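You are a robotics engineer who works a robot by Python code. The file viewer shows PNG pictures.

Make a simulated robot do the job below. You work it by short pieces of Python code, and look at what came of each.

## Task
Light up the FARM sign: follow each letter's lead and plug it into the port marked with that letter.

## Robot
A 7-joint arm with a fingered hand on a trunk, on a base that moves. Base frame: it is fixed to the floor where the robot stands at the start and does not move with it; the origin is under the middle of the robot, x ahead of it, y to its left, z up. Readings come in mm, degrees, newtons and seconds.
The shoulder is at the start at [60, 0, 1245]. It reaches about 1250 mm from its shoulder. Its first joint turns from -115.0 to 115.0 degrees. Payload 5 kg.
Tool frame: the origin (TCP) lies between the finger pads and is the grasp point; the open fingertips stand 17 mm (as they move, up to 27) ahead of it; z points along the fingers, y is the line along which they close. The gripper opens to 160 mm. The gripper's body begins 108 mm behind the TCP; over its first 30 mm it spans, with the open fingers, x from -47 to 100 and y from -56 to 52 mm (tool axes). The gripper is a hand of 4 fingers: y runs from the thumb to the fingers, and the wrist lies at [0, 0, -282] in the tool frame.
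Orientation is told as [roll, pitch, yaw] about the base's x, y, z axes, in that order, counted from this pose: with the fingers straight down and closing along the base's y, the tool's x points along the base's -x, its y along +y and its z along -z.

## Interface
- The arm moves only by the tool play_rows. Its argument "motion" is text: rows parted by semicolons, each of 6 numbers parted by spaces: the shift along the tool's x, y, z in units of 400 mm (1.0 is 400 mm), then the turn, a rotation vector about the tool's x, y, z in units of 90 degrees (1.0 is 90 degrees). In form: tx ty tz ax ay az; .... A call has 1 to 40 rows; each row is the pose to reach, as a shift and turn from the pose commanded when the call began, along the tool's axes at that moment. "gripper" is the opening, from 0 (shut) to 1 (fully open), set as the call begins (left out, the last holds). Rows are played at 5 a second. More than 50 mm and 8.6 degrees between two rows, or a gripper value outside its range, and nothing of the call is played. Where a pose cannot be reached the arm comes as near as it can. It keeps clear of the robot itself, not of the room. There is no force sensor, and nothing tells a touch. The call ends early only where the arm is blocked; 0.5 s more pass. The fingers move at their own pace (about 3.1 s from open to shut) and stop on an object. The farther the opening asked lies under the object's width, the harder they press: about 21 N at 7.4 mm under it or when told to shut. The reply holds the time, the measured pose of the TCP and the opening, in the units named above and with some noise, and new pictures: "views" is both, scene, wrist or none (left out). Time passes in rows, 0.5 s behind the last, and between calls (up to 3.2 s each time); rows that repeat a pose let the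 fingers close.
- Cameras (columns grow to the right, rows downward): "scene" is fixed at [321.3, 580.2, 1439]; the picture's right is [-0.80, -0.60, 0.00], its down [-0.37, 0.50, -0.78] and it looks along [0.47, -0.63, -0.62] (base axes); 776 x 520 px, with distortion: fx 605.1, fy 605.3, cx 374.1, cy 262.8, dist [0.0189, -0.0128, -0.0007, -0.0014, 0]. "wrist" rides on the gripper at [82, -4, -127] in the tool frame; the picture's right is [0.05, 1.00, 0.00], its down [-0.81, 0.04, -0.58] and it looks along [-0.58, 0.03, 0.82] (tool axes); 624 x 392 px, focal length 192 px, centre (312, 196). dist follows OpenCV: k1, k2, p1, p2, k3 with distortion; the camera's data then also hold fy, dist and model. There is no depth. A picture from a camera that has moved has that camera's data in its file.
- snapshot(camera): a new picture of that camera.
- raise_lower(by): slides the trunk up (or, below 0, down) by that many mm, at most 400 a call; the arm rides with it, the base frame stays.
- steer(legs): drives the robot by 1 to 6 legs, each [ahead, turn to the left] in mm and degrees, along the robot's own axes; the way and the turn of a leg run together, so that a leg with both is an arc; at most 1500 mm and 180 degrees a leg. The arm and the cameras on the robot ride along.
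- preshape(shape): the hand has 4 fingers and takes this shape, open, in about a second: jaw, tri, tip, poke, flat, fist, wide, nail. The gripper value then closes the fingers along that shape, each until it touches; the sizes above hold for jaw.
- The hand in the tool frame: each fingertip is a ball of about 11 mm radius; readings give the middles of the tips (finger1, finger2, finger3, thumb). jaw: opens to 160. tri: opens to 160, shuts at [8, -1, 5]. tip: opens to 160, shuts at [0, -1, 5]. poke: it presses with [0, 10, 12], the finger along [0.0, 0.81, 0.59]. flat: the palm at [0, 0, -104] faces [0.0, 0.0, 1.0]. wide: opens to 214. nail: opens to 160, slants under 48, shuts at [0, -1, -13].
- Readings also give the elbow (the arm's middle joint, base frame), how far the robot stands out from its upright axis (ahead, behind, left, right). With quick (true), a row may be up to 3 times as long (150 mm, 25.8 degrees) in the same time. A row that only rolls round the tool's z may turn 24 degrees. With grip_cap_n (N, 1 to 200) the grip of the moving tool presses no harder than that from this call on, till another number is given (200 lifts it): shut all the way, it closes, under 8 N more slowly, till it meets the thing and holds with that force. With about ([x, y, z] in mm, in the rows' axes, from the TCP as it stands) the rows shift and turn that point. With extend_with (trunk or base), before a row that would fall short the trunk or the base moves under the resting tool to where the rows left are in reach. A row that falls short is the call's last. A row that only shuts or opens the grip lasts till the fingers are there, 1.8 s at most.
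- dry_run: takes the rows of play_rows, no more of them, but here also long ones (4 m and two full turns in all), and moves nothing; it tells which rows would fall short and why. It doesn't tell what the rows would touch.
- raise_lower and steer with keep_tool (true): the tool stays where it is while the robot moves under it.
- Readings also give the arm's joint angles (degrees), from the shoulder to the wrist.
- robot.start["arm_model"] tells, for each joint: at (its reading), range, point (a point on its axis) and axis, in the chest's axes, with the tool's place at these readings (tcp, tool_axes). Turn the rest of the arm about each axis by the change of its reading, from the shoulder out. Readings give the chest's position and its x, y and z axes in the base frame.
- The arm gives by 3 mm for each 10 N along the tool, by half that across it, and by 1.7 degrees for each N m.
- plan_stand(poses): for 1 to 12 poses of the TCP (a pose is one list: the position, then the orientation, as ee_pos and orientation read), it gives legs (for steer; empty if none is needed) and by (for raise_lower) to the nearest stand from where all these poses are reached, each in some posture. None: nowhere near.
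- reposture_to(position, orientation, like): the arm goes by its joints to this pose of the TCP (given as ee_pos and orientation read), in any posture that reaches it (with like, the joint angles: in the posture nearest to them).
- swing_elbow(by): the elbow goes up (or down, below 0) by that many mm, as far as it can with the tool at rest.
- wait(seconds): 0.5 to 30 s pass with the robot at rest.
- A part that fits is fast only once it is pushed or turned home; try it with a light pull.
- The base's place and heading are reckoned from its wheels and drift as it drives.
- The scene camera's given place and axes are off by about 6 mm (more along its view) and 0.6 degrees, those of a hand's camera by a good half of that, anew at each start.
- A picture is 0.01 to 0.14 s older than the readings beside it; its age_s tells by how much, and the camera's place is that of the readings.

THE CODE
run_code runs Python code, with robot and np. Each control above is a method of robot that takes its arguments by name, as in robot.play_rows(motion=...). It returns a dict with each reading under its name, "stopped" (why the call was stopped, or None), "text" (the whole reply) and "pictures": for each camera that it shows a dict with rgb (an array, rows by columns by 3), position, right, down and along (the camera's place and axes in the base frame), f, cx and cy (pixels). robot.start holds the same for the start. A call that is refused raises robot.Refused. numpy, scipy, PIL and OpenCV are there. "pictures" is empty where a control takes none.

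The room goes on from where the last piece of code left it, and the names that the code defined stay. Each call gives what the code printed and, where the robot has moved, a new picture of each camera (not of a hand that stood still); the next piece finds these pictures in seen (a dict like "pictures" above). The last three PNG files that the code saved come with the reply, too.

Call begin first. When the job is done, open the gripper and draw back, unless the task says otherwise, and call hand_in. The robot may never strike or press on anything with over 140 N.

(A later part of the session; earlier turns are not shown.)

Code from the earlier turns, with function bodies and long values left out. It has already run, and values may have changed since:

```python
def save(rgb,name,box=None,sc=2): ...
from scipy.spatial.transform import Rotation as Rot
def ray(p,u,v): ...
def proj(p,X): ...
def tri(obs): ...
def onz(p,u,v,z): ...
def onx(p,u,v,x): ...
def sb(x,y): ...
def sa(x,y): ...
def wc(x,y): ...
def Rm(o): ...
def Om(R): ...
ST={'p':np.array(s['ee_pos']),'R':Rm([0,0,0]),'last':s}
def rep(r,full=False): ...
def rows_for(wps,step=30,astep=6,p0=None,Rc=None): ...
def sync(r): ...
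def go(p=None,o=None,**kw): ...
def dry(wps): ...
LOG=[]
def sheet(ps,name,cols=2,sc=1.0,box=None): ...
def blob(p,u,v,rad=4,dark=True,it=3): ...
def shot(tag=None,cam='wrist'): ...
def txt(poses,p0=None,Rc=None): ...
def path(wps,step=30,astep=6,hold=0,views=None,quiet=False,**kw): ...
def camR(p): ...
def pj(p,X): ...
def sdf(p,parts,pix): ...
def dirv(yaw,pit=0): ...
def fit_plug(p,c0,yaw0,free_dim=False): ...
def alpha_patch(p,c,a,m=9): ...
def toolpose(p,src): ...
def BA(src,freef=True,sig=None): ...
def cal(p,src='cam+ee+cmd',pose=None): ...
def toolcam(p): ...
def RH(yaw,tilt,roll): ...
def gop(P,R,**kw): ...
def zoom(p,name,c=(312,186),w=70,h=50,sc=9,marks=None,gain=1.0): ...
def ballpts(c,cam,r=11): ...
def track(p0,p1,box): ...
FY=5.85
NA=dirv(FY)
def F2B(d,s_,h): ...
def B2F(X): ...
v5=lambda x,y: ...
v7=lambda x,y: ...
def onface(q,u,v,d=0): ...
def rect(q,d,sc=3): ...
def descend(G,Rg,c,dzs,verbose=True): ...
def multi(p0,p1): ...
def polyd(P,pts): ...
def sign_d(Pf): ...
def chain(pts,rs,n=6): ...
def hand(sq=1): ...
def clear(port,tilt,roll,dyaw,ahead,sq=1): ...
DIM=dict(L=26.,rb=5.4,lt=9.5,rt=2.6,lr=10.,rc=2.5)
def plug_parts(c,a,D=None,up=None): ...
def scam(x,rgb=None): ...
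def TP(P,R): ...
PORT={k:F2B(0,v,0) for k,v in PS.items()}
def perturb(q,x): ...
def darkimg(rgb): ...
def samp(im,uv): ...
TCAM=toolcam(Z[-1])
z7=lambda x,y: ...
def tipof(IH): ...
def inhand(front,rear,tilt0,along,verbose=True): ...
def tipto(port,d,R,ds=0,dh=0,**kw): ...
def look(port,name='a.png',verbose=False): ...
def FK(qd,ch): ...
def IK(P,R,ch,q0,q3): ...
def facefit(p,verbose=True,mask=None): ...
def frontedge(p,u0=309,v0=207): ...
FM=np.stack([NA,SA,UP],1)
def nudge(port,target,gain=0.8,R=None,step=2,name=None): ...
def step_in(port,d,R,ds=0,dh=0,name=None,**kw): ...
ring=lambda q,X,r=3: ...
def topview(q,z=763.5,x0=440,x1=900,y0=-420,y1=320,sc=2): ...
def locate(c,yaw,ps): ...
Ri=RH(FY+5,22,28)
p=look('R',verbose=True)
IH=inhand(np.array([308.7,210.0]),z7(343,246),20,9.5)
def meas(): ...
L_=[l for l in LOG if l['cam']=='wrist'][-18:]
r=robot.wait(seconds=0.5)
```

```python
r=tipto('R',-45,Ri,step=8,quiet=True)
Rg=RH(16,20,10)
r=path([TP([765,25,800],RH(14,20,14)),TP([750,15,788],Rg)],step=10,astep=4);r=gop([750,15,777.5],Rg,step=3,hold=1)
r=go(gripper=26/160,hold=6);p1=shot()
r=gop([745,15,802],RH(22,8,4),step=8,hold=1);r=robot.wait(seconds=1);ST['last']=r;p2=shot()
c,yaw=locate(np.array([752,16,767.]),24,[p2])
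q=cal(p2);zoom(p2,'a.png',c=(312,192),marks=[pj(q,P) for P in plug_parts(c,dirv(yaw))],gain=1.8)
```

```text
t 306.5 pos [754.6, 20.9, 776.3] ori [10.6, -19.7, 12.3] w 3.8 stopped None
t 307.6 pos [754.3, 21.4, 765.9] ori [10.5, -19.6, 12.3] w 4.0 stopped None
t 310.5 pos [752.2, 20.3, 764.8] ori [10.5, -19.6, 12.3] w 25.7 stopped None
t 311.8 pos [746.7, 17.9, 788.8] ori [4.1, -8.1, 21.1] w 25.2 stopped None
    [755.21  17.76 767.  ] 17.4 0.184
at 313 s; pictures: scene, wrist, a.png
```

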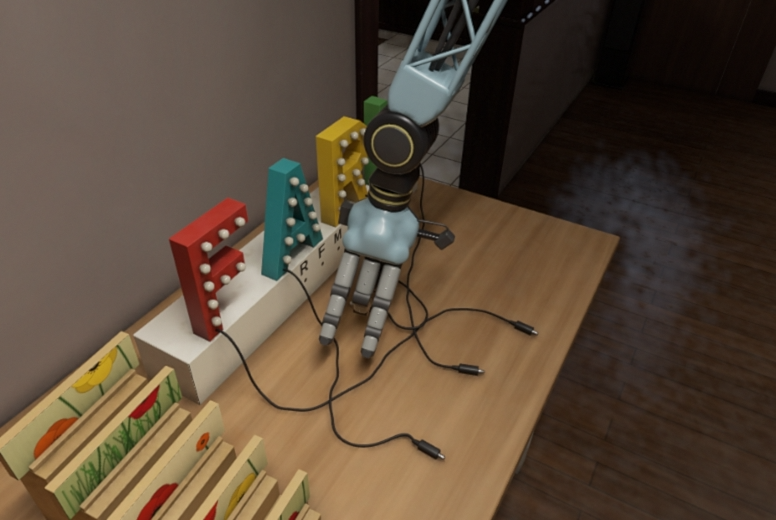

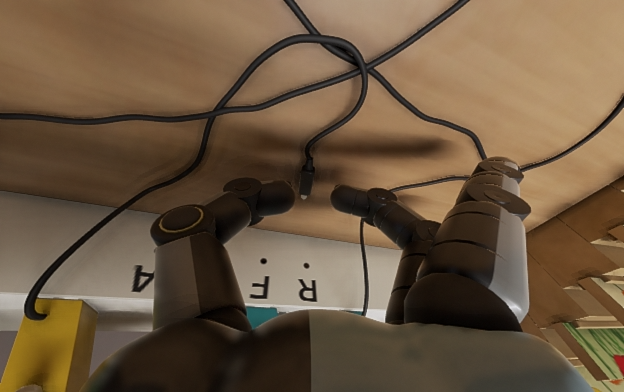

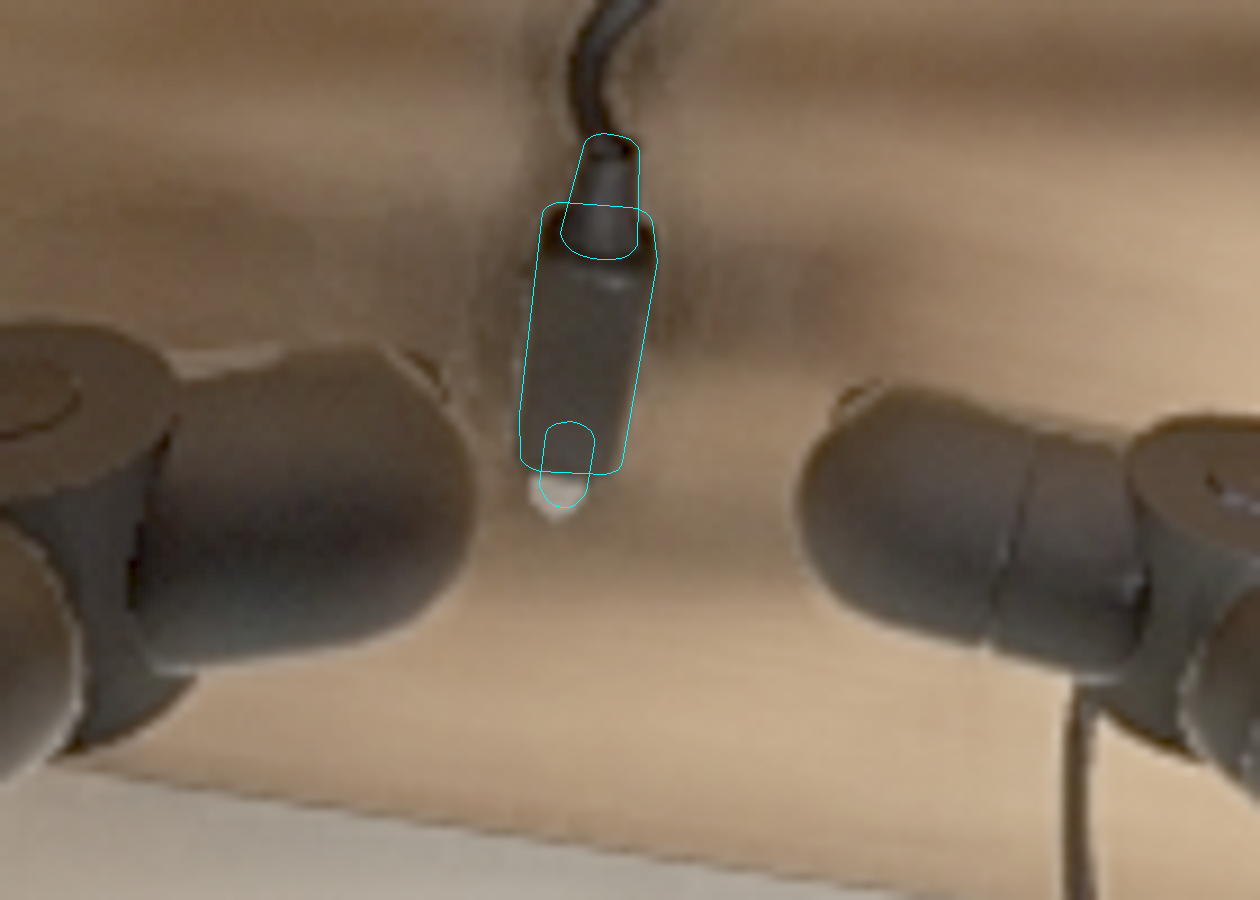

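```python
DIM.update(lt=10.5)
def vgrasp(c,yaw,skew=4,along=6.8,tilt=2,roll=0.5,name='a.png',w=22):
    Rg=RH(yaw+skew,tilt,roll);G=c-along*dirv(yaw)+[0,0,6]
    r=gop(G+[0,0,14],Rg,step=12,astep=5,hold=1,gripper=w/160,quiet=True);p=shot()
    f_=fit_plug(cal(p),c,yaw);print('  refit',f_[:3])
    r=gop(G+[0,0,4],Rg,step=4,quiet=True);r=gop(G+[0,0,-3],Rg,step=2,hold=1);p0=shot()
    r=go(gripper=0,grip_cap_n=5,hold=10);p1=shot()
    r=gop(G+[0,0,5],RH(yaw+skew,tilt,3),step=3,quiet=True)
    r=gop(G+[0,0,25],RH(yaw+skew,tilt,5),step=6,hold=1);p2=shot();print(r['fingertips'])
    sheet([zoom(x,None,c=(312,192),w=50,h=35,sc=7,gain=2) for x in (p,p0,p1,p2)],name)
    return p0,p1,p2
c=np.array([755.2,17.6,767.]);yaw=16.8
p0,p1,p2=vgrasp(c,yaw)
```

```text
refit (array([755.04,  18.47, 767.  ]), np.float64(18.24728333696823), np.float64(0.21694011146461298))
t 315.8 pos [749.0, 16.1, 758.7] ori [0.2, -1.9, 20.8] w 23.3 stopped None
t 318.2 pos [746.9, 19.8, 758.6] ori [1.8, -1.9, 20.9] w 7.9 stopped None
t 320.5 pos [748.0, 17.1, 785.2] ori [4.9, -1.9, 20.7] w 7.7 stopped None
[[29.6, 107.0, -1.0], [-0.5, 13.3, -11.5], [-30.4, 108.5, -2.3], [0.4, -18.4, -15.3]]
at 320 s; pictures: scene, wrist, a.png
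```

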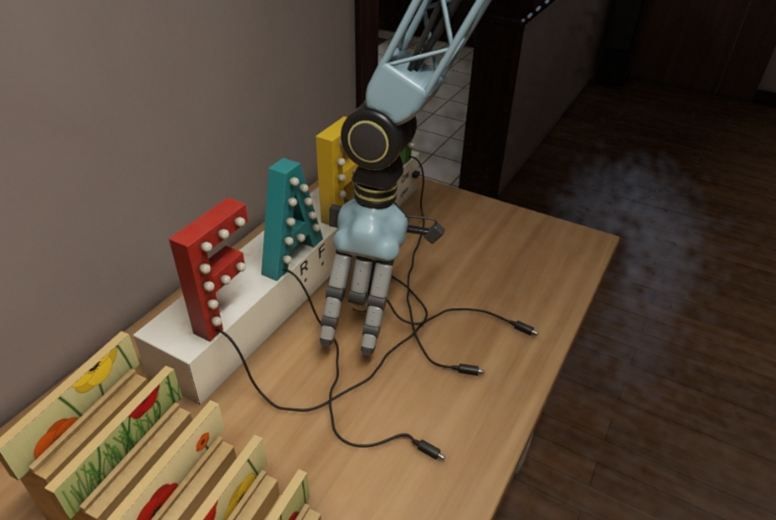

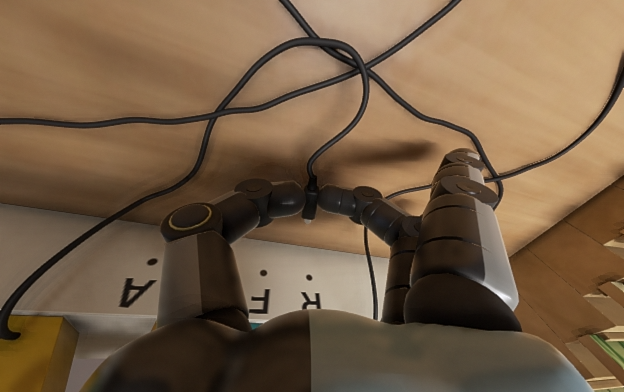

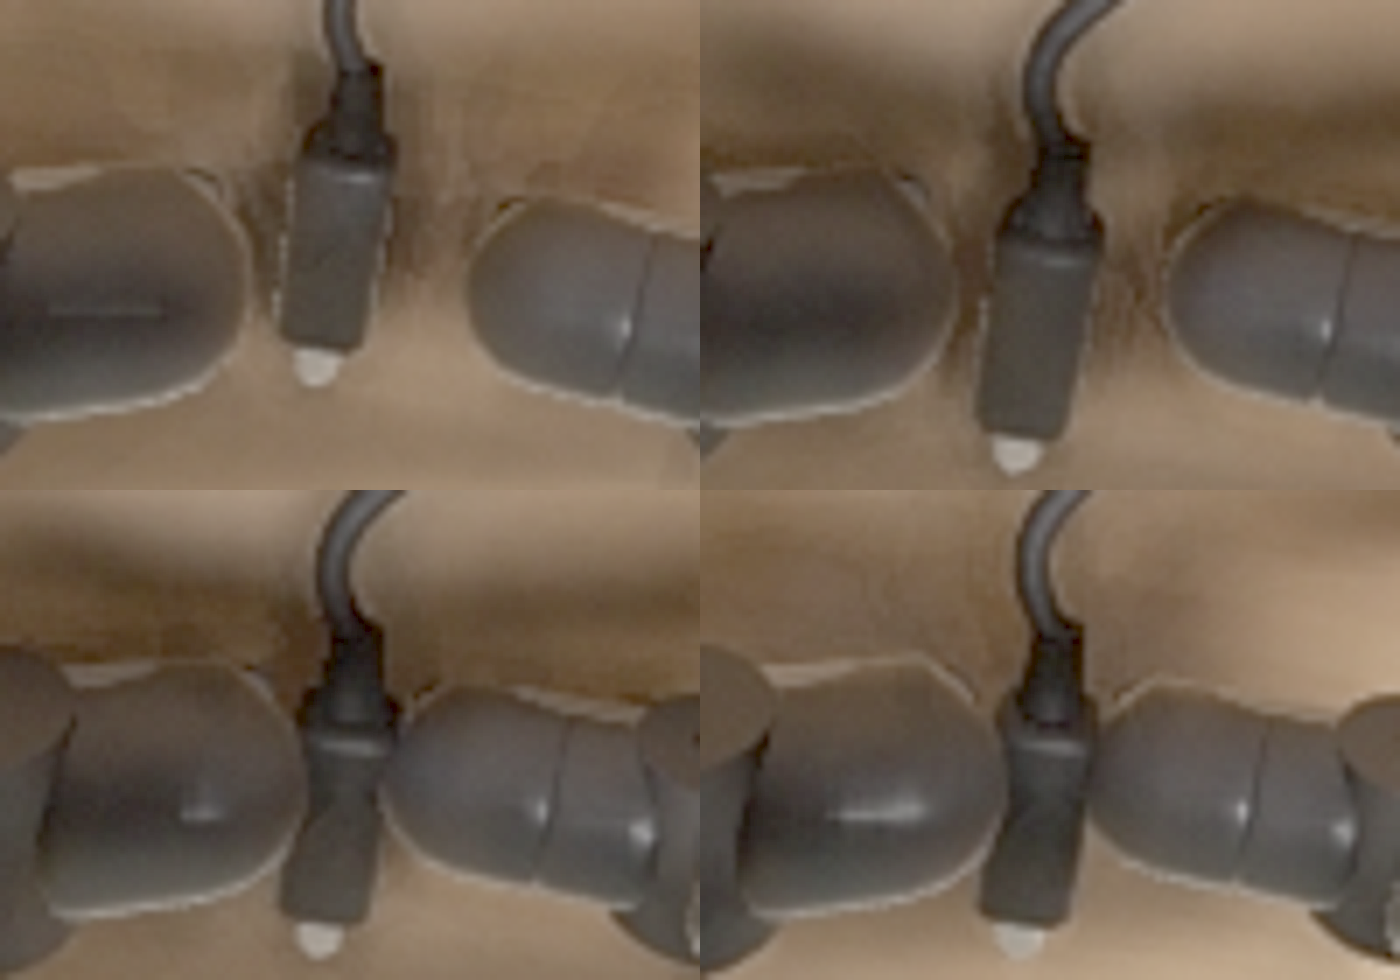

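```python
inhand(z7(320,438),z7(350,260),2,6.8)
IH=inhand(z7(323,432),z7(348,255),2,6.8)
def tipof(IH): return IH[0]+IH[1]*(DIM['L']/2+DIM['lt']-2.65)   # centre of the pin's round nose
def clear2(R,P,sq=1):
    H=hand(sq);X=P+H[:,:3]@R.T
    return (sign_d(B2F(X))-H[:,3:]).min(0)
for tilt in (20,24):
  for dy in (4,8):
    print(tilt,dy,[ '%d:%s'%(ro,clear2(RH(FY+dy,tilt,ro),PORT['R']+NA-RH(FY+dy,tilt,ro)@tipof(IH))[:3].round()) for ro in (26,30,34,38)])
OFF=np.array([0,-.9,-.7]);Ri=RH(FY+7,22,32)
r=tipto('R',-65,RH(FY+10,15,18),dh=5,step=12,astep=4)
r=tipto('R',-22,Ri,ds=-3,dh=6,step=8,astep=3,hold=1);print(r['joint angles'],r['fingertips'])
p=look('R',verbose=True)
zoom(p,'b.png',c=(311,208),w=30,h=34,sc=14,gain=1.6,marks=[pj(TCAM,tipof(IH))])
```

```text
in hand: lateral -0.6, up -2.6, yaw -4.5, pitch -0.3
in hand: lateral -0.5, up -3.6, yaw -3.3, pitch -0.7
20 4 ['26:[-6. 11.  3.]', '30:[0. 9. 3.]', '34:[7. 8. 2.]', '38:[14.  6.  1.]']
20 8 ['26:[-1. 14.  6.]', '30:[ 3. 13.  5.]', '34:[ 9. 12.  4.]', '38:[15. 10.  4.]']
24 4 ['26:[-6. 13.  6.]', '30:[ 1. 11.  5.]', '34:[ 7. 10.  4.]', '38:[14.  8.  3.]']
24 8 ['26:[-1. 17.  9.]', '30:[ 3. 15.  7.]', '34:[ 9. 14.  6.]', '38:[15. 12.  5.]']
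t 321.9 pos [752.7, 48.2, 794.3] ori [18.5, -14.4, 11.2] w 7.4 stopped None
t 324.0 pos [795.9, 55.2, 796.9] ori [34.0, -18.6, 1.0] w 7.4 stopped None
[40.1, 81.5, 43.6, 91.9, -19.2, 15.3, -108.1] [[29.6, 106.0, -0.5], [-0.5, 13.3, -11.5], [-30.6, 105.0, 0.5], [0.4, -18.4, -15.3]]
facefit [ 0.14 -0.74 -0.35 -0.    0.02  0.02] n 3728 rms 0.043
tip d,s,h [-22.6   -3.41   7.12] axis yaw -6.2 pitch 14.4 true-cmd [-0.57 -1.43  0.42] w 7.4
at 324 s; pictures: scene, wrist, a.png, b.png
```

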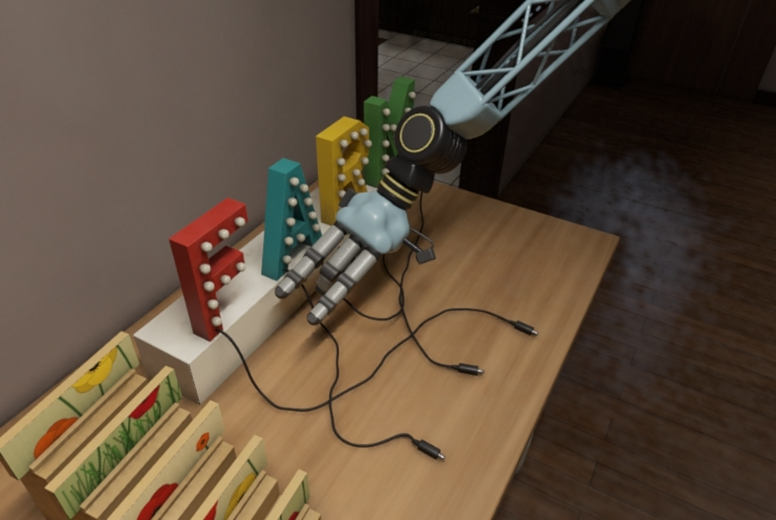

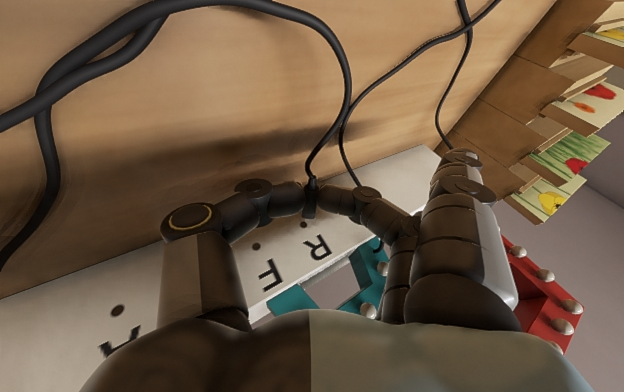

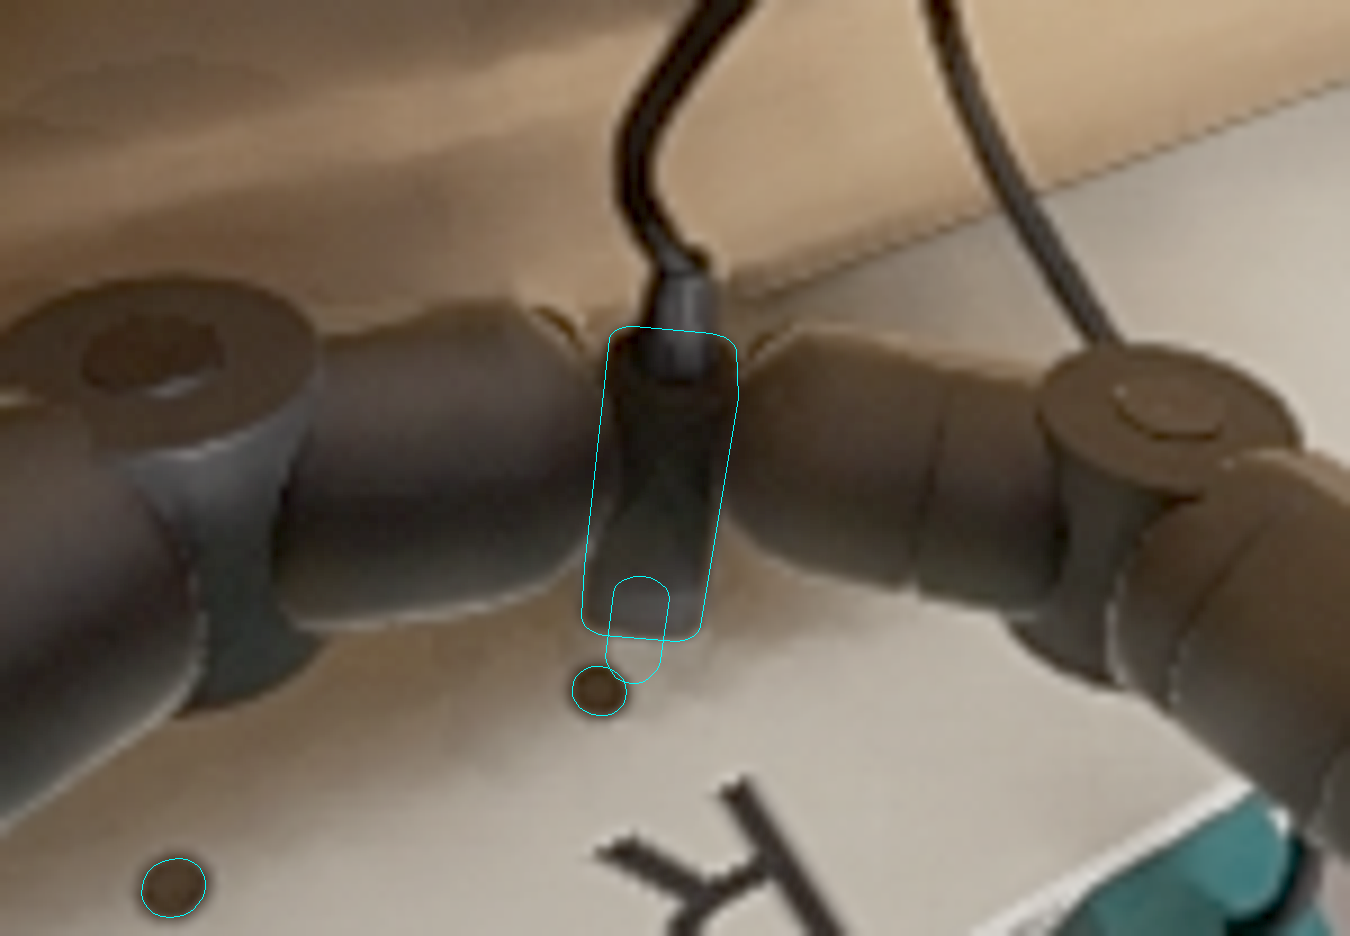

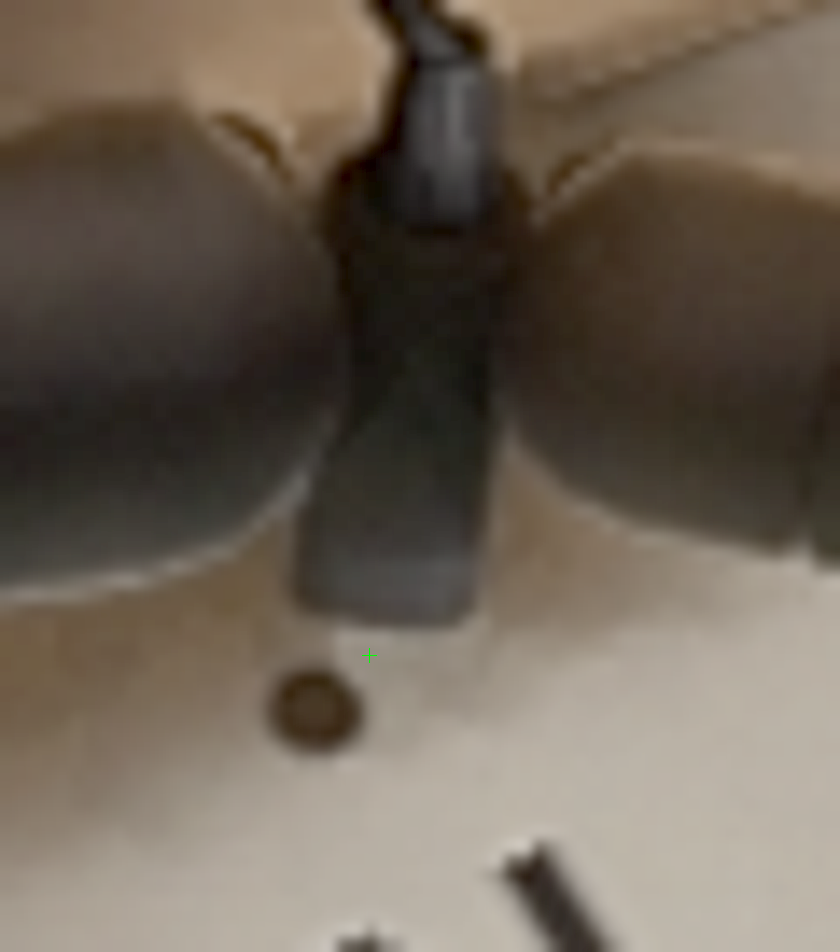

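```python
IH=inhand(np.array([307.9,218.3]),z7(349,255),2,9)
def aim(q,port,d,k=0.6):
    # point at depth d on the blend of port axis and line of sight through the hole
    v=(PORT[port]-q['position'])@FM;return d*k*v[1]/v[0],d*k*v[2]/v[0]
def pinview(ps,port,name='a.png',cols=4,c=(310,208),w=22,h=32,sc=9):
    sheet([zoom(x,None,c=c,w=w,h=h,sc=sc,gain=1.9,marks=[ring(x['fit'],PORT[port])]) for x in ps],name,cols=cols)
OFFS=[p['fit']['t']-p['cp']];Y=[p]
def adv(port,d,R,k=0.6,ds=0,dh=0,upd=True):
    global OFF
    a,b=aim(Y[-1]['fit'],port,min(d,0),k)
    OFF=np.mean(OFFS[-5:],0)
    r=tipto(port,d,R,a+ds,b+dh,step=3,astep=2,quiet=True)
    print('cmd %.1f %.1f %.1f'%(d,a+ds,b+dh),end=': ');p=look(port,None);Y.append(p)
    if upd: OFFS.append(p['fit']['t']-p['cp'])
    return p
for d in (-13,-9,-6.5,-5): p=adv('R',d,Ri)
pinview(Y[-4:],'R')
```

```text
in hand: lateral -0.3, up -5.9, yaw -3.2, pitch 0.9
cmd -13.0 -2.8 3.1: tip d,s,h [-12.67  -2.75   2.08] axis yaw -7.0 pitch 15.9 true-cmd [-0.25 -1.39 -0.62] w 7.4
cmd -9.0 -2.1 2.1: tip d,s,h [-8.3  -1.27  1.41] axis yaw -7.0 pitch 15.8 true-cmd [ 0.19 -0.62 -0.76] w 7.4
cmd -6.5 -1.5 1.5: tip d,s,h [-6.62 -1.47  1.01] axis yaw -7.0 pitch 15.9 true-cmd [-0.34 -1.2  -0.86] w 7.4
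cmd -5.0 -1.2 1.2: tip d,s,h [-4.23 -0.69  0.87] axis yaw -7.0 pitch 15.8 true-cmd [ 0.46 -0.7  -0.77] w 7.4
at 326 s; pictures: scene, wrist, a.png
```

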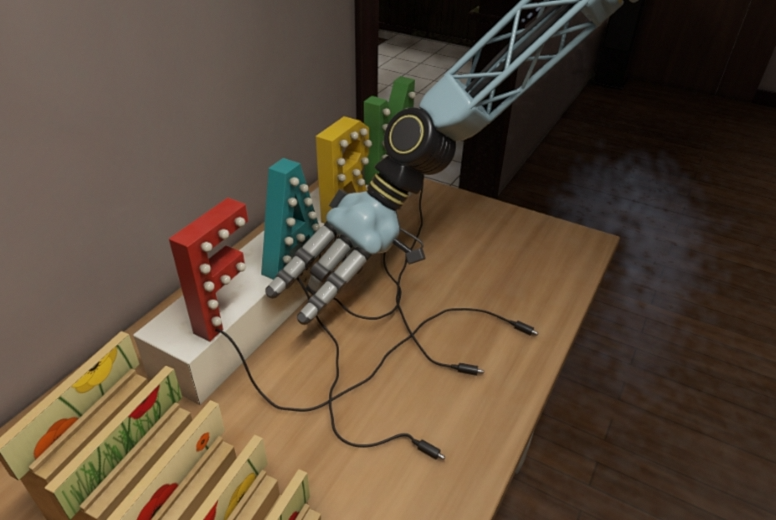

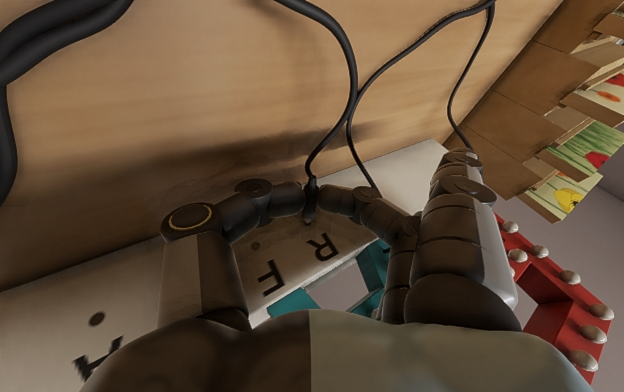

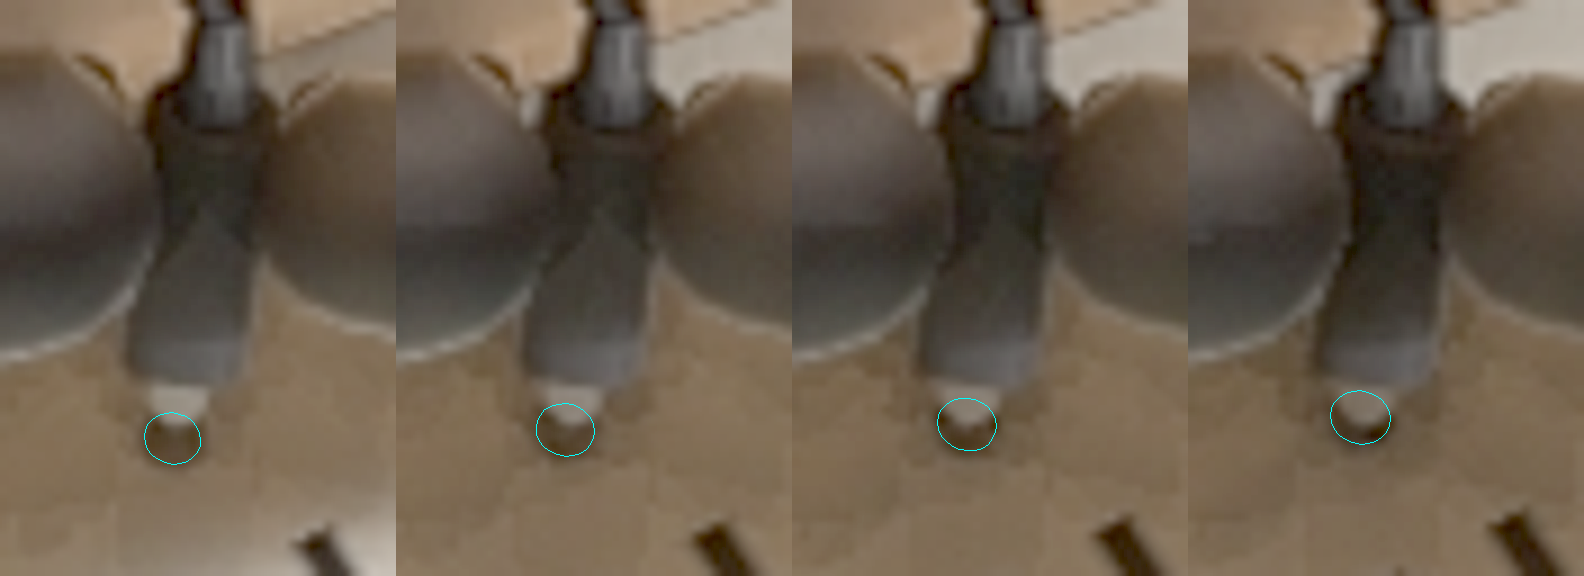

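```python
ref=Y[-1]
def slip(p): return track(ref,p,(304,178,322,196)),track(ref,p,(300,208,318,221))
for d in (-3.2,-2,-0.8,0.4):
    p=adv('R',d,Ri);sl=slip(p);print('   slip',sl)
    if np.abs(sl[0]).max()>0.9: break
pinview(Y[-4:],'R')
```

```text
cmd -3.2 -0.8 0.8: tip d,s,h [-2.54 -1.3   0.72] axis yaw -7.0 pitch 15.8 true-cmd [ 0.59 -1.63 -0.56] w 7.4
   slip (array([0.13, 0.11]), array([ 0.25, -0.12]))
cmd -2.0 -0.5 0.5: tip d,s,h [-1.55 -0.76  0.49] axis yaw -7.0 pitch 15.8 true-cmd [ 0.58 -1.43 -0.7 ] w 7.4
   slip (array([0.15, 0.19]), array([ 0.2 , -0.08]))
cmd -0.8 -0.2 0.2: tip d,s,h [-0.44 -0.26  0.23] axis yaw -7.0 pitch 15.9 true-cmd [ 0.65 -1.23 -0.71] w 7.4
   slip (array([0.15, 0.16]), array([0.21, 0.16]))
cmd 0.4 0.0 0.0: tip d,s,h [ 0.15  0.22 -0.07] axis yaw -7.0 pitch 15.8 true-cmd [ 0.1  -1.13 -0.8 ] w 7.4
   slip (array([0.06, 0.1 ]), array([-0.  , -0.07]))
at 328 s; pictures: scene, wrist, a.png
```

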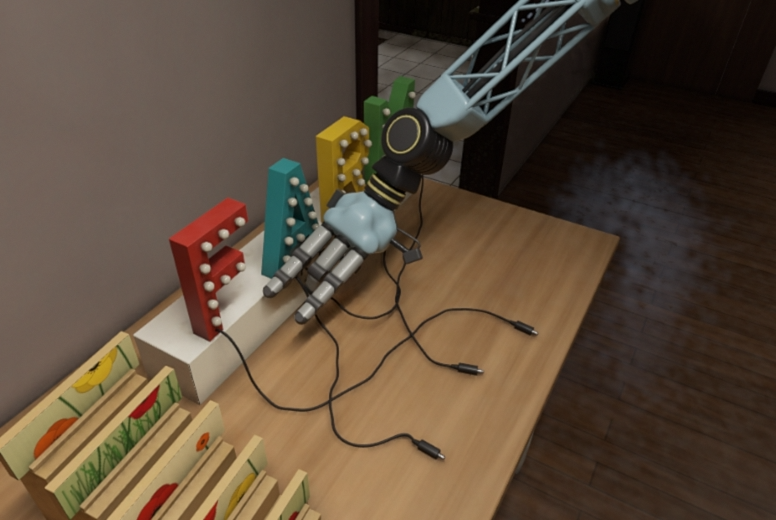

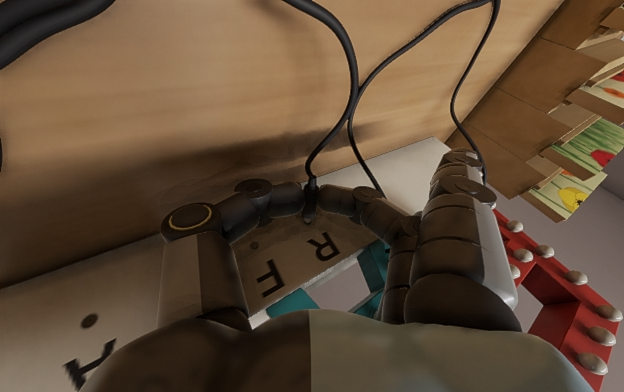

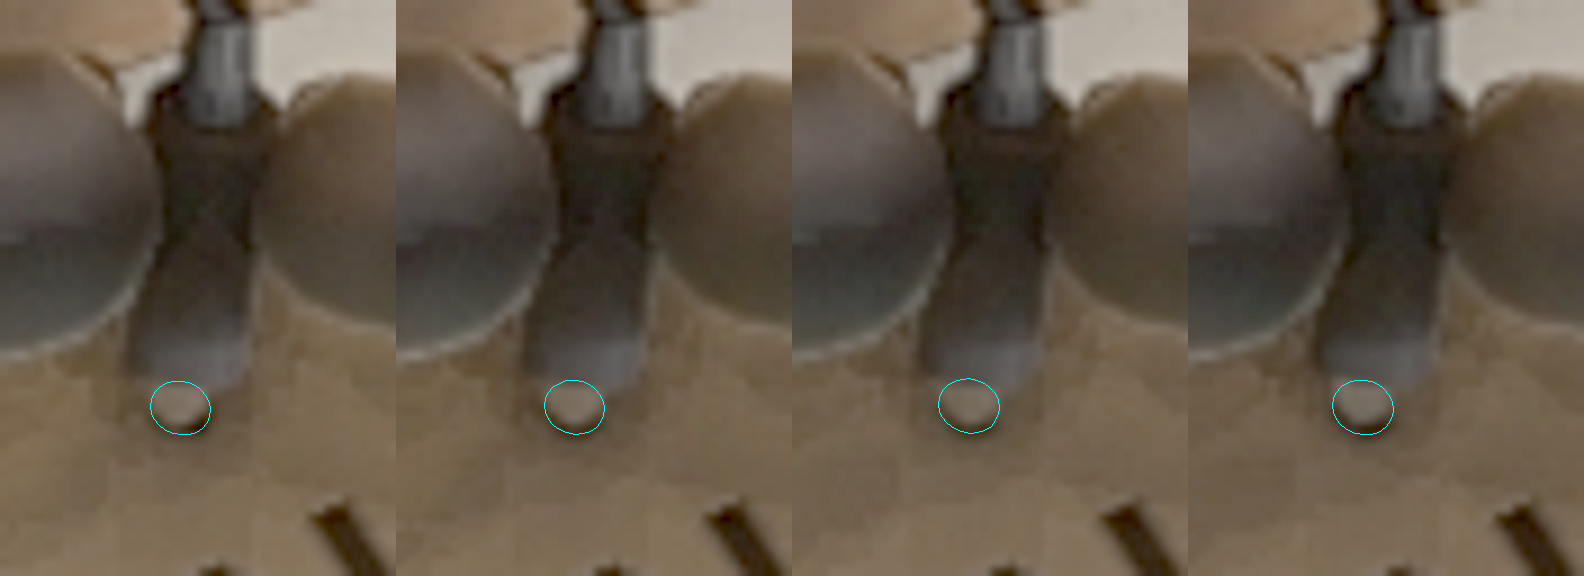

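```python
p=adv('R',1.6,Ri,upd=False);print('   slip',slip(p))
IH0=IH;PV=IH0[0]-9*IH0[1]+2.0*IH0[2]
def swing(R,frac,IH0=None,PV_=None):
    IH0=globals()['IH0'] if IH0 is None else IH0;PV_=PV if PV_ is None else PV_
    tgt=R.T@NA;ax=np.cross(IH0[1],tgt);an=np.arcsin(np.linalg.norm(ax));Q=Rot.from_rotvec(ax/np.linalg.norm(ax)*an*frac).as_matrix()
    return (PV_+Q@(IH0[0]-PV_),Q@IH0[1],Q@IH0[2])
def pinview(ps,port,name='a.png',cols=4,c=(310,206),w=22,h=32,sc=9):
    sheet([zoom(x,None,c=c,w=w,h=h,sc=sc,gain=1.9,marks=[ring(x['fit'],PORT[port])]+([pj(TCAM,plug_parts(x['IH'][0],x['IH'][1],up=x['IH'][2])[0])] if 'IH' in x else [])) for x in ps],name,cols=cols)
p['IH']=IH
for fr,d in ((.15,1.7),(.33,1.9)):
    IH=swing(Ri,fr);p=adv('R',d,Ri,upd=False);p['IH']=IH
pinview(Y[-4:],'R')
```

```text
cmd 1.6 0.0 0.0: tip d,s,h [ 1.2   0.07 -0.25] axis yaw -7.0 pitch 15.9 true-cmd [ 0.07 -1.28 -0.98] w 7.4
   slip (array([0.08, 0.15]), array([0.22, 0.01]))
cmd 1.7 0.0 0.0: tip d,s,h [ 1.61 -0.23  0.24] axis yaw -5.9 pitch 13.5 true-cmd [ 0.4  -1.55 -0.5 ] w 7.4
cmd 1.9 0.0 0.0: tip d,s,h [ 1.69  0.24 -0.47] axis yaw -4.6 pitch 10.7 true-cmd [ 0.24 -1.08 -1.19] w 7.4
at 330 s; pictures: scene, wrist, a.png
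```

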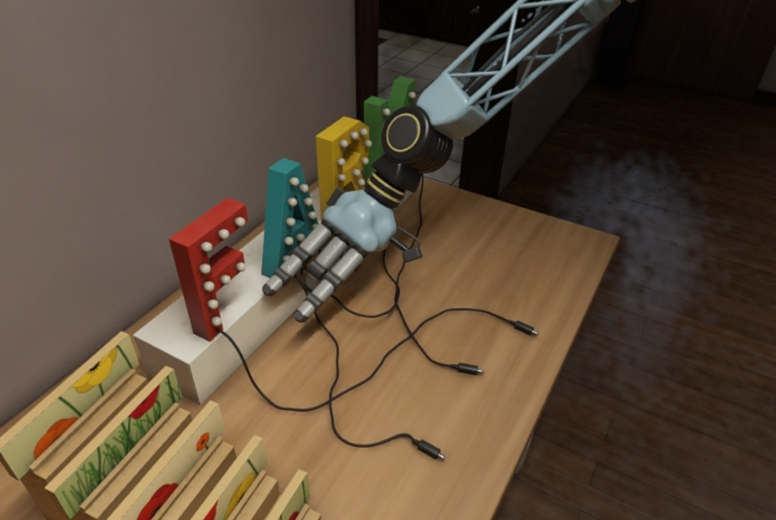

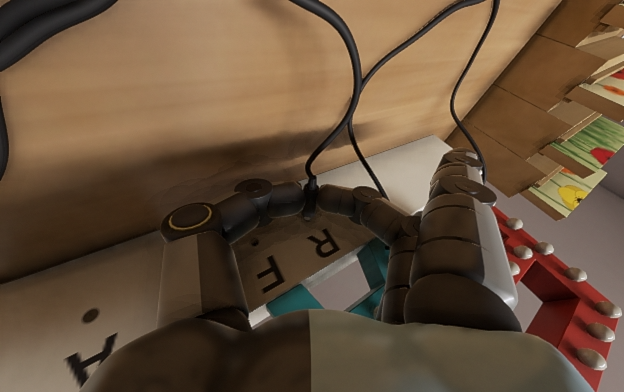

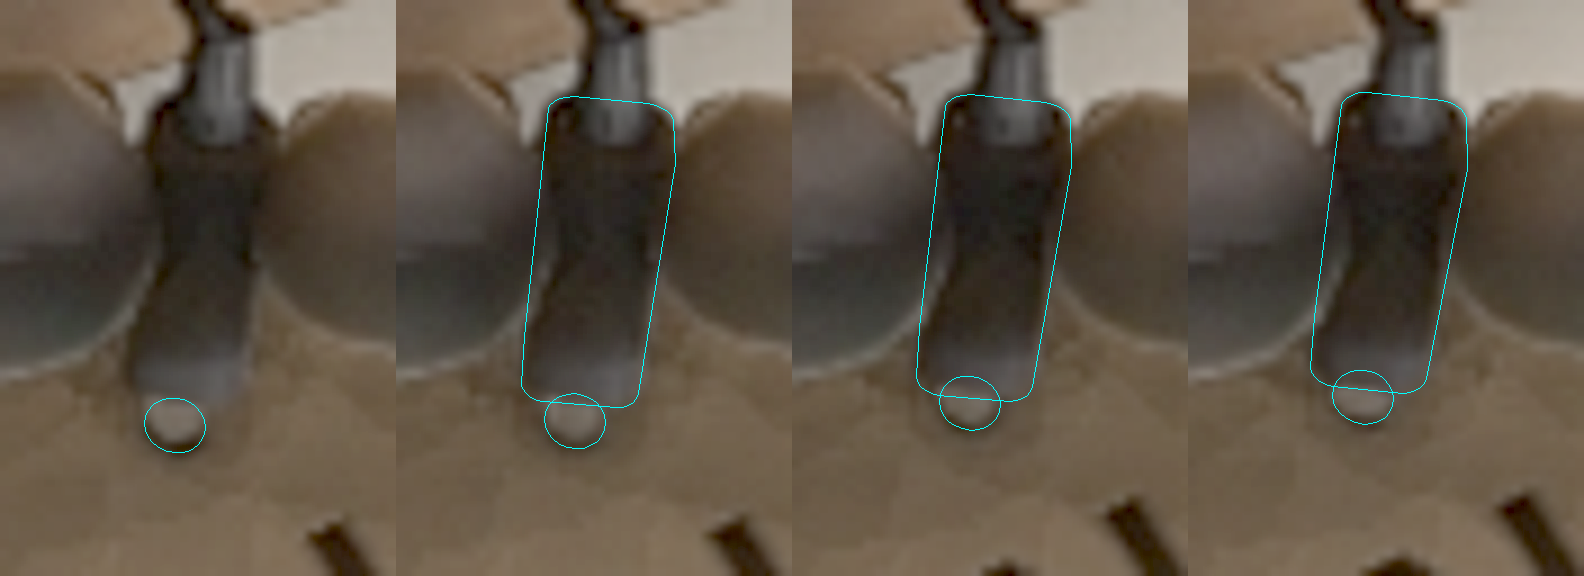

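```python
for tilt,ro,dy in ((22,32,7),(26,29,7),(28,27,8)):
    R_=RH(FY+dy,tilt,ro);I_=swing(R_,1);print(tilt,ro,dy,clear2(R_,PORT['R']+NA*8.5-R_@tipof(I_))[:3])
for fr,d in ((.5,2.3),(.7,3.0),(.87,3.7),(1.,4.5)):
    IH=swing(Ri,fr);p=adv('R',d,Ri,upd=False);p['IH']=IH
pinview(Y[-4:],'R')
```

```text
22 32 7 [12.8   7.88  0.87]
26 29 7 [ 9.98 11.72  5.92]
28 27 8 [ 8.2  15.02  9.55]
cmd 2.3 0.0 0.0: tip d,s,h [ 2.12 -0.22  0.22] axis yaw -3.3 pitch 7.9 true-cmd [ 0.31 -1.55 -0.5 ] w 7.3
cmd 3.0 0.0 0.0: tip d,s,h [ 2.68 -0.71  0.82] axis yaw -1.9 pitch 4.8 true-cmd [ 0.23 -2.07  0.08] w 7.1
cmd 3.7 0.0 0.0: tip d,s,h [3.37 0.07 0.96] axis yaw -0.8 pitch 2.2 true-cmd [ 0.15 -1.25  0.21] w 7.1
cmd 4.5 0.0 0.0: tip d,s,h [ 3.87 -0.1   0.83] axis yaw 0.2 pitch 0.0 true-cmd [-0.15 -1.48  0.12] w 7.0
at 332 s; pictures: scene, wrist, a.png
```

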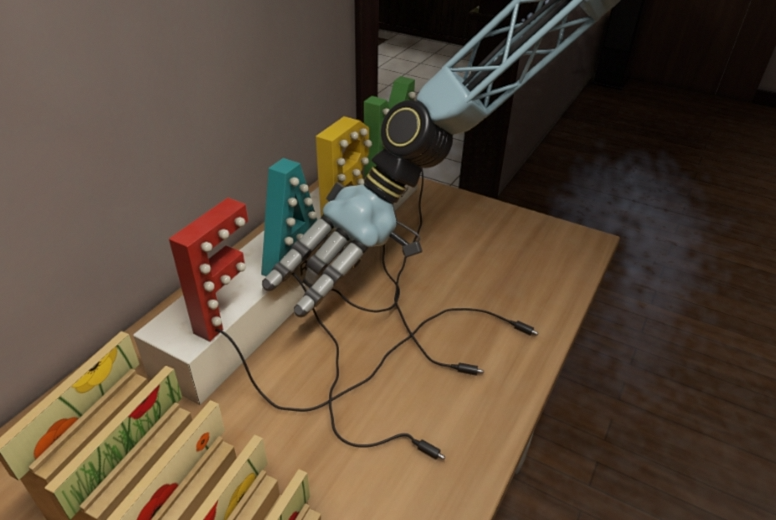

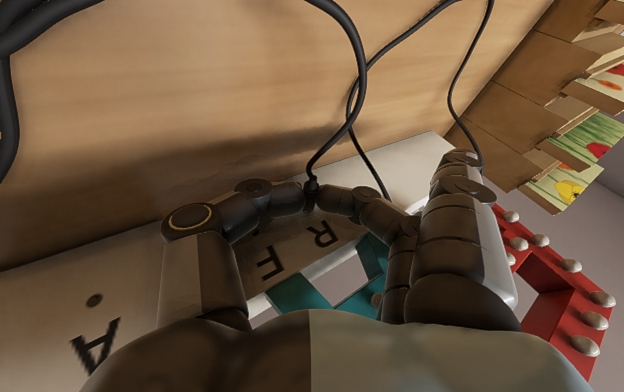

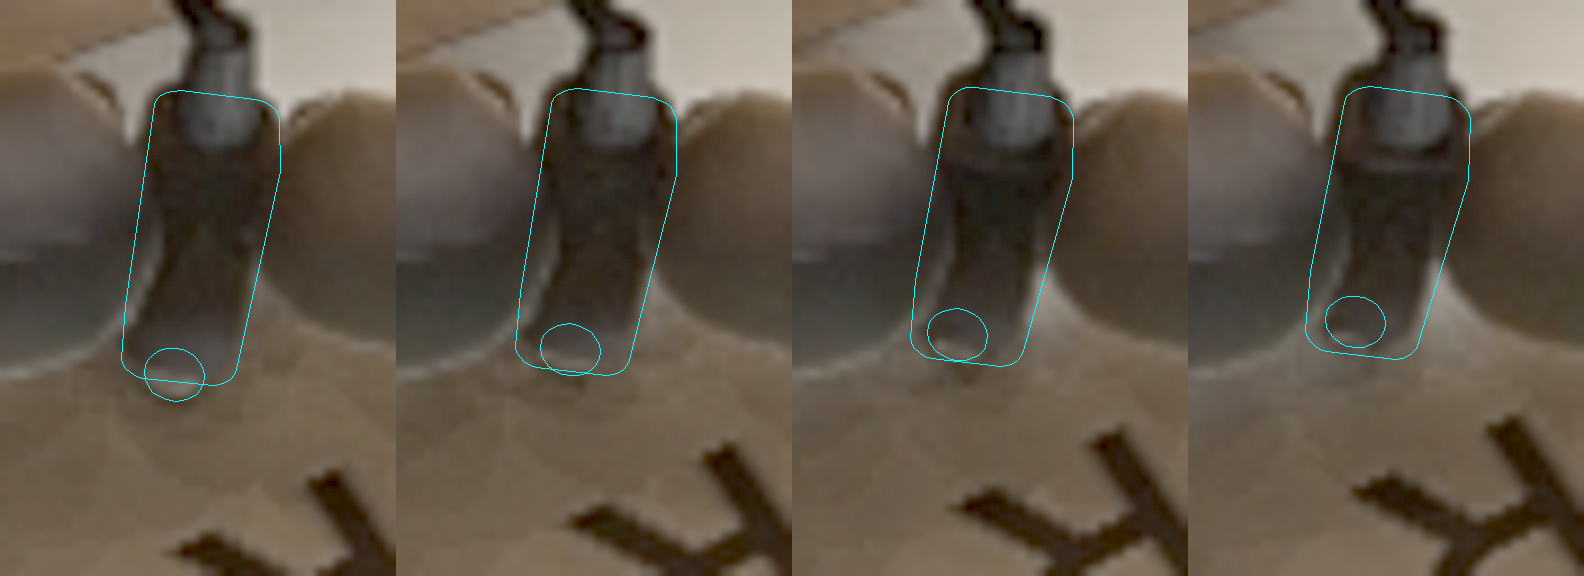

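```python
r=go(grip_cap_n=8,gripper=0,hold=3);print(r['fingertips']);p=look('R',None);p['IH']=IH;Y.append(p)
ref=p
def slip(p): return track(ref,p,(305,176,323,194)).round(2)
Ri=RH(FY+7,24,30);IH=swing(Ri,1)
for d in (5.5,6.7,7.9):
    p=adv('R',d,Ri,dh=-.4,upd=False);p['IH']=IH;print('   slip',slip(p))
pinview(Y[-4:],'R')
```

```text
t 333.3 pos [818.8, 56.3, 799.3] ori [34.1, -18.6, 1.0] w 5.9 stopped None
[[30.0, 104.3, 0.0], [0.1, 11.9, -12.3], [-30.2, 99.2, 3.3], [-0.5, -17.1, -14.9]]
tip d,s,h [ 3.88 -0.48  0.8 ] axis yaw 0.2 pitch 0.0 true-cmd [-0.09 -1.84  0.08] w 5.9
cmd 5.5 0.0 -0.4: tip d,s,h [ 4.68 -0.31 -0.23] axis yaw -0.0 pitch -0.1 true-cmd [-0.32 -1.58 -0.49] w 5.7
   slip [-0.12 -0.07]
cmd 6.7 0.0 -0.4: tip d,s,h [ 4.88 -0.21 -0.16] axis yaw -0.0 pitch -0.1 true-cmd [-1.32 -1.57 -0.41] w 5.7
   slip [-0.03 -0.07]
cmd 7.9 0.0 -0.4: tip d,s,h [ 5.46  0.21 -0.08] axis yaw 0.1 pitch -0.1 true-cmd [-1.98 -1.28 -0.34] w 5.7
   slip [ 0.32 -0.13]
at 335 s; pictures: scene, wrist, a.png
```

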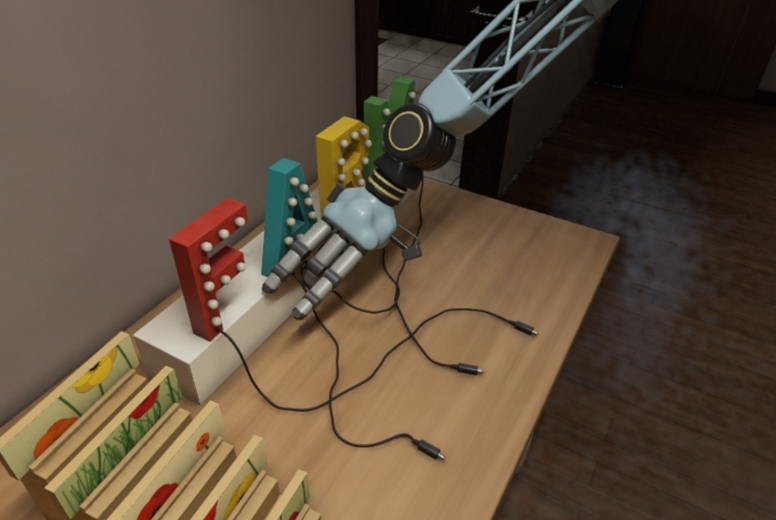

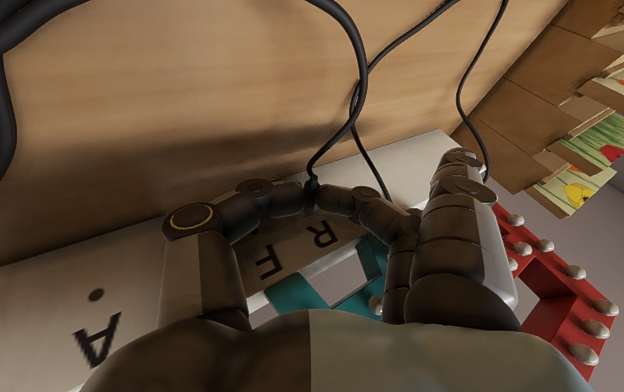

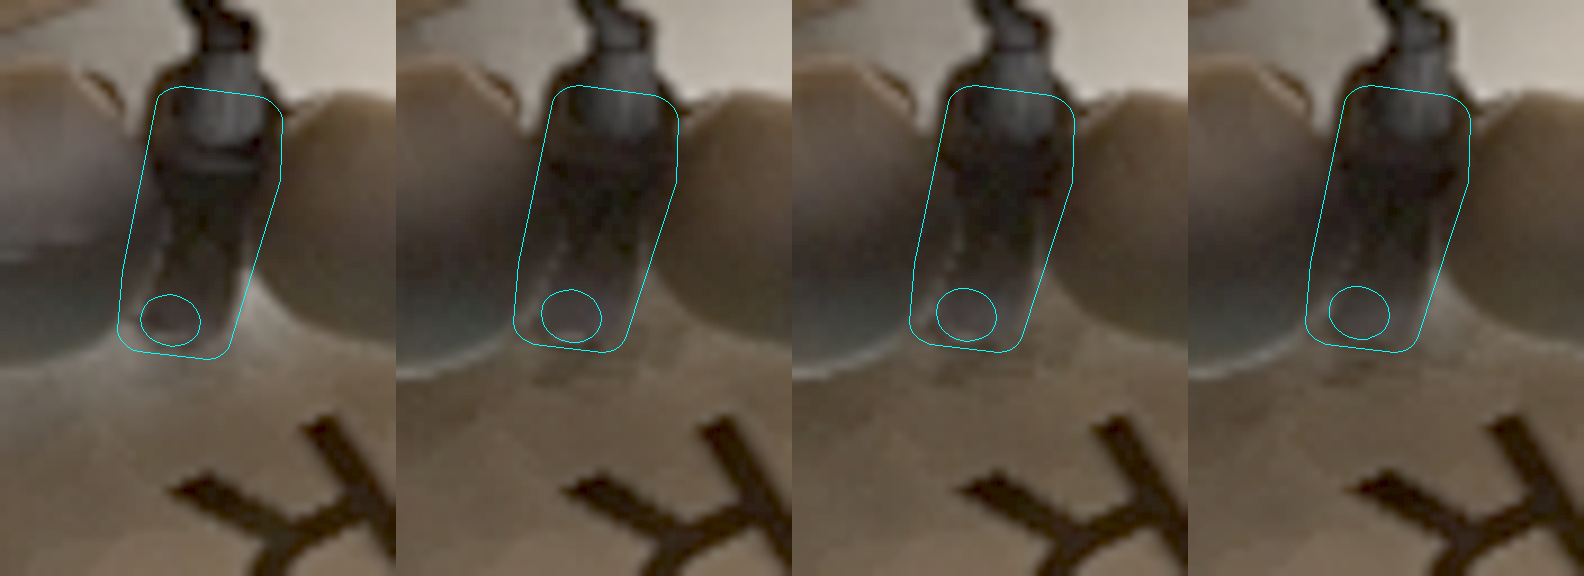

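```python
for d in (9,10,11):
    p=adv('R',d,Ri,dh=-.4,upd=False);p['IH']=IH;sl=slip(p);print('   slip',sl,ST['last']['orientation'])
    if np.abs(sl).max()>1.5: break
pinview(Y[-4:],'R')
ps=shot(cam='scene');zoom(ps,'b.png',c=(320,210),w=110,h=110,sc=5)
```

```text
cmd 9.0 0.0 -0.4: tip d,s,h [ 6.41  0.04 -0.16] axis yaw 0.1 pitch -0.0 true-cmd [-2.12 -1.44 -0.43] w 5.7
   slip [ 0.25 -0.22] [32.9, -20.5, 0.3]
cmd 10.0 0.0 -0.4: tip d,s,h [ 7.55  0.18 -0.03] axis yaw 0.1 pitch -0.1 true-cmd [-1.99 -1.31 -0.29] w 5.7
   slip [ 0.5  -0.76] [32.8, -20.5, 0.4]
cmd 11.0 0.0 -0.4: tip d,s,h [ 7.86  0.15 -0.16] axis yaw -0.0 pitch -0.1 true-cmd [-2.67 -1.36 -0.41] w 5.7
   slip [ 0.47 -0.82] [32.8, -20.5, 0.4]
at 336 s; pictures: scene, wrist, a.png, b.png
```

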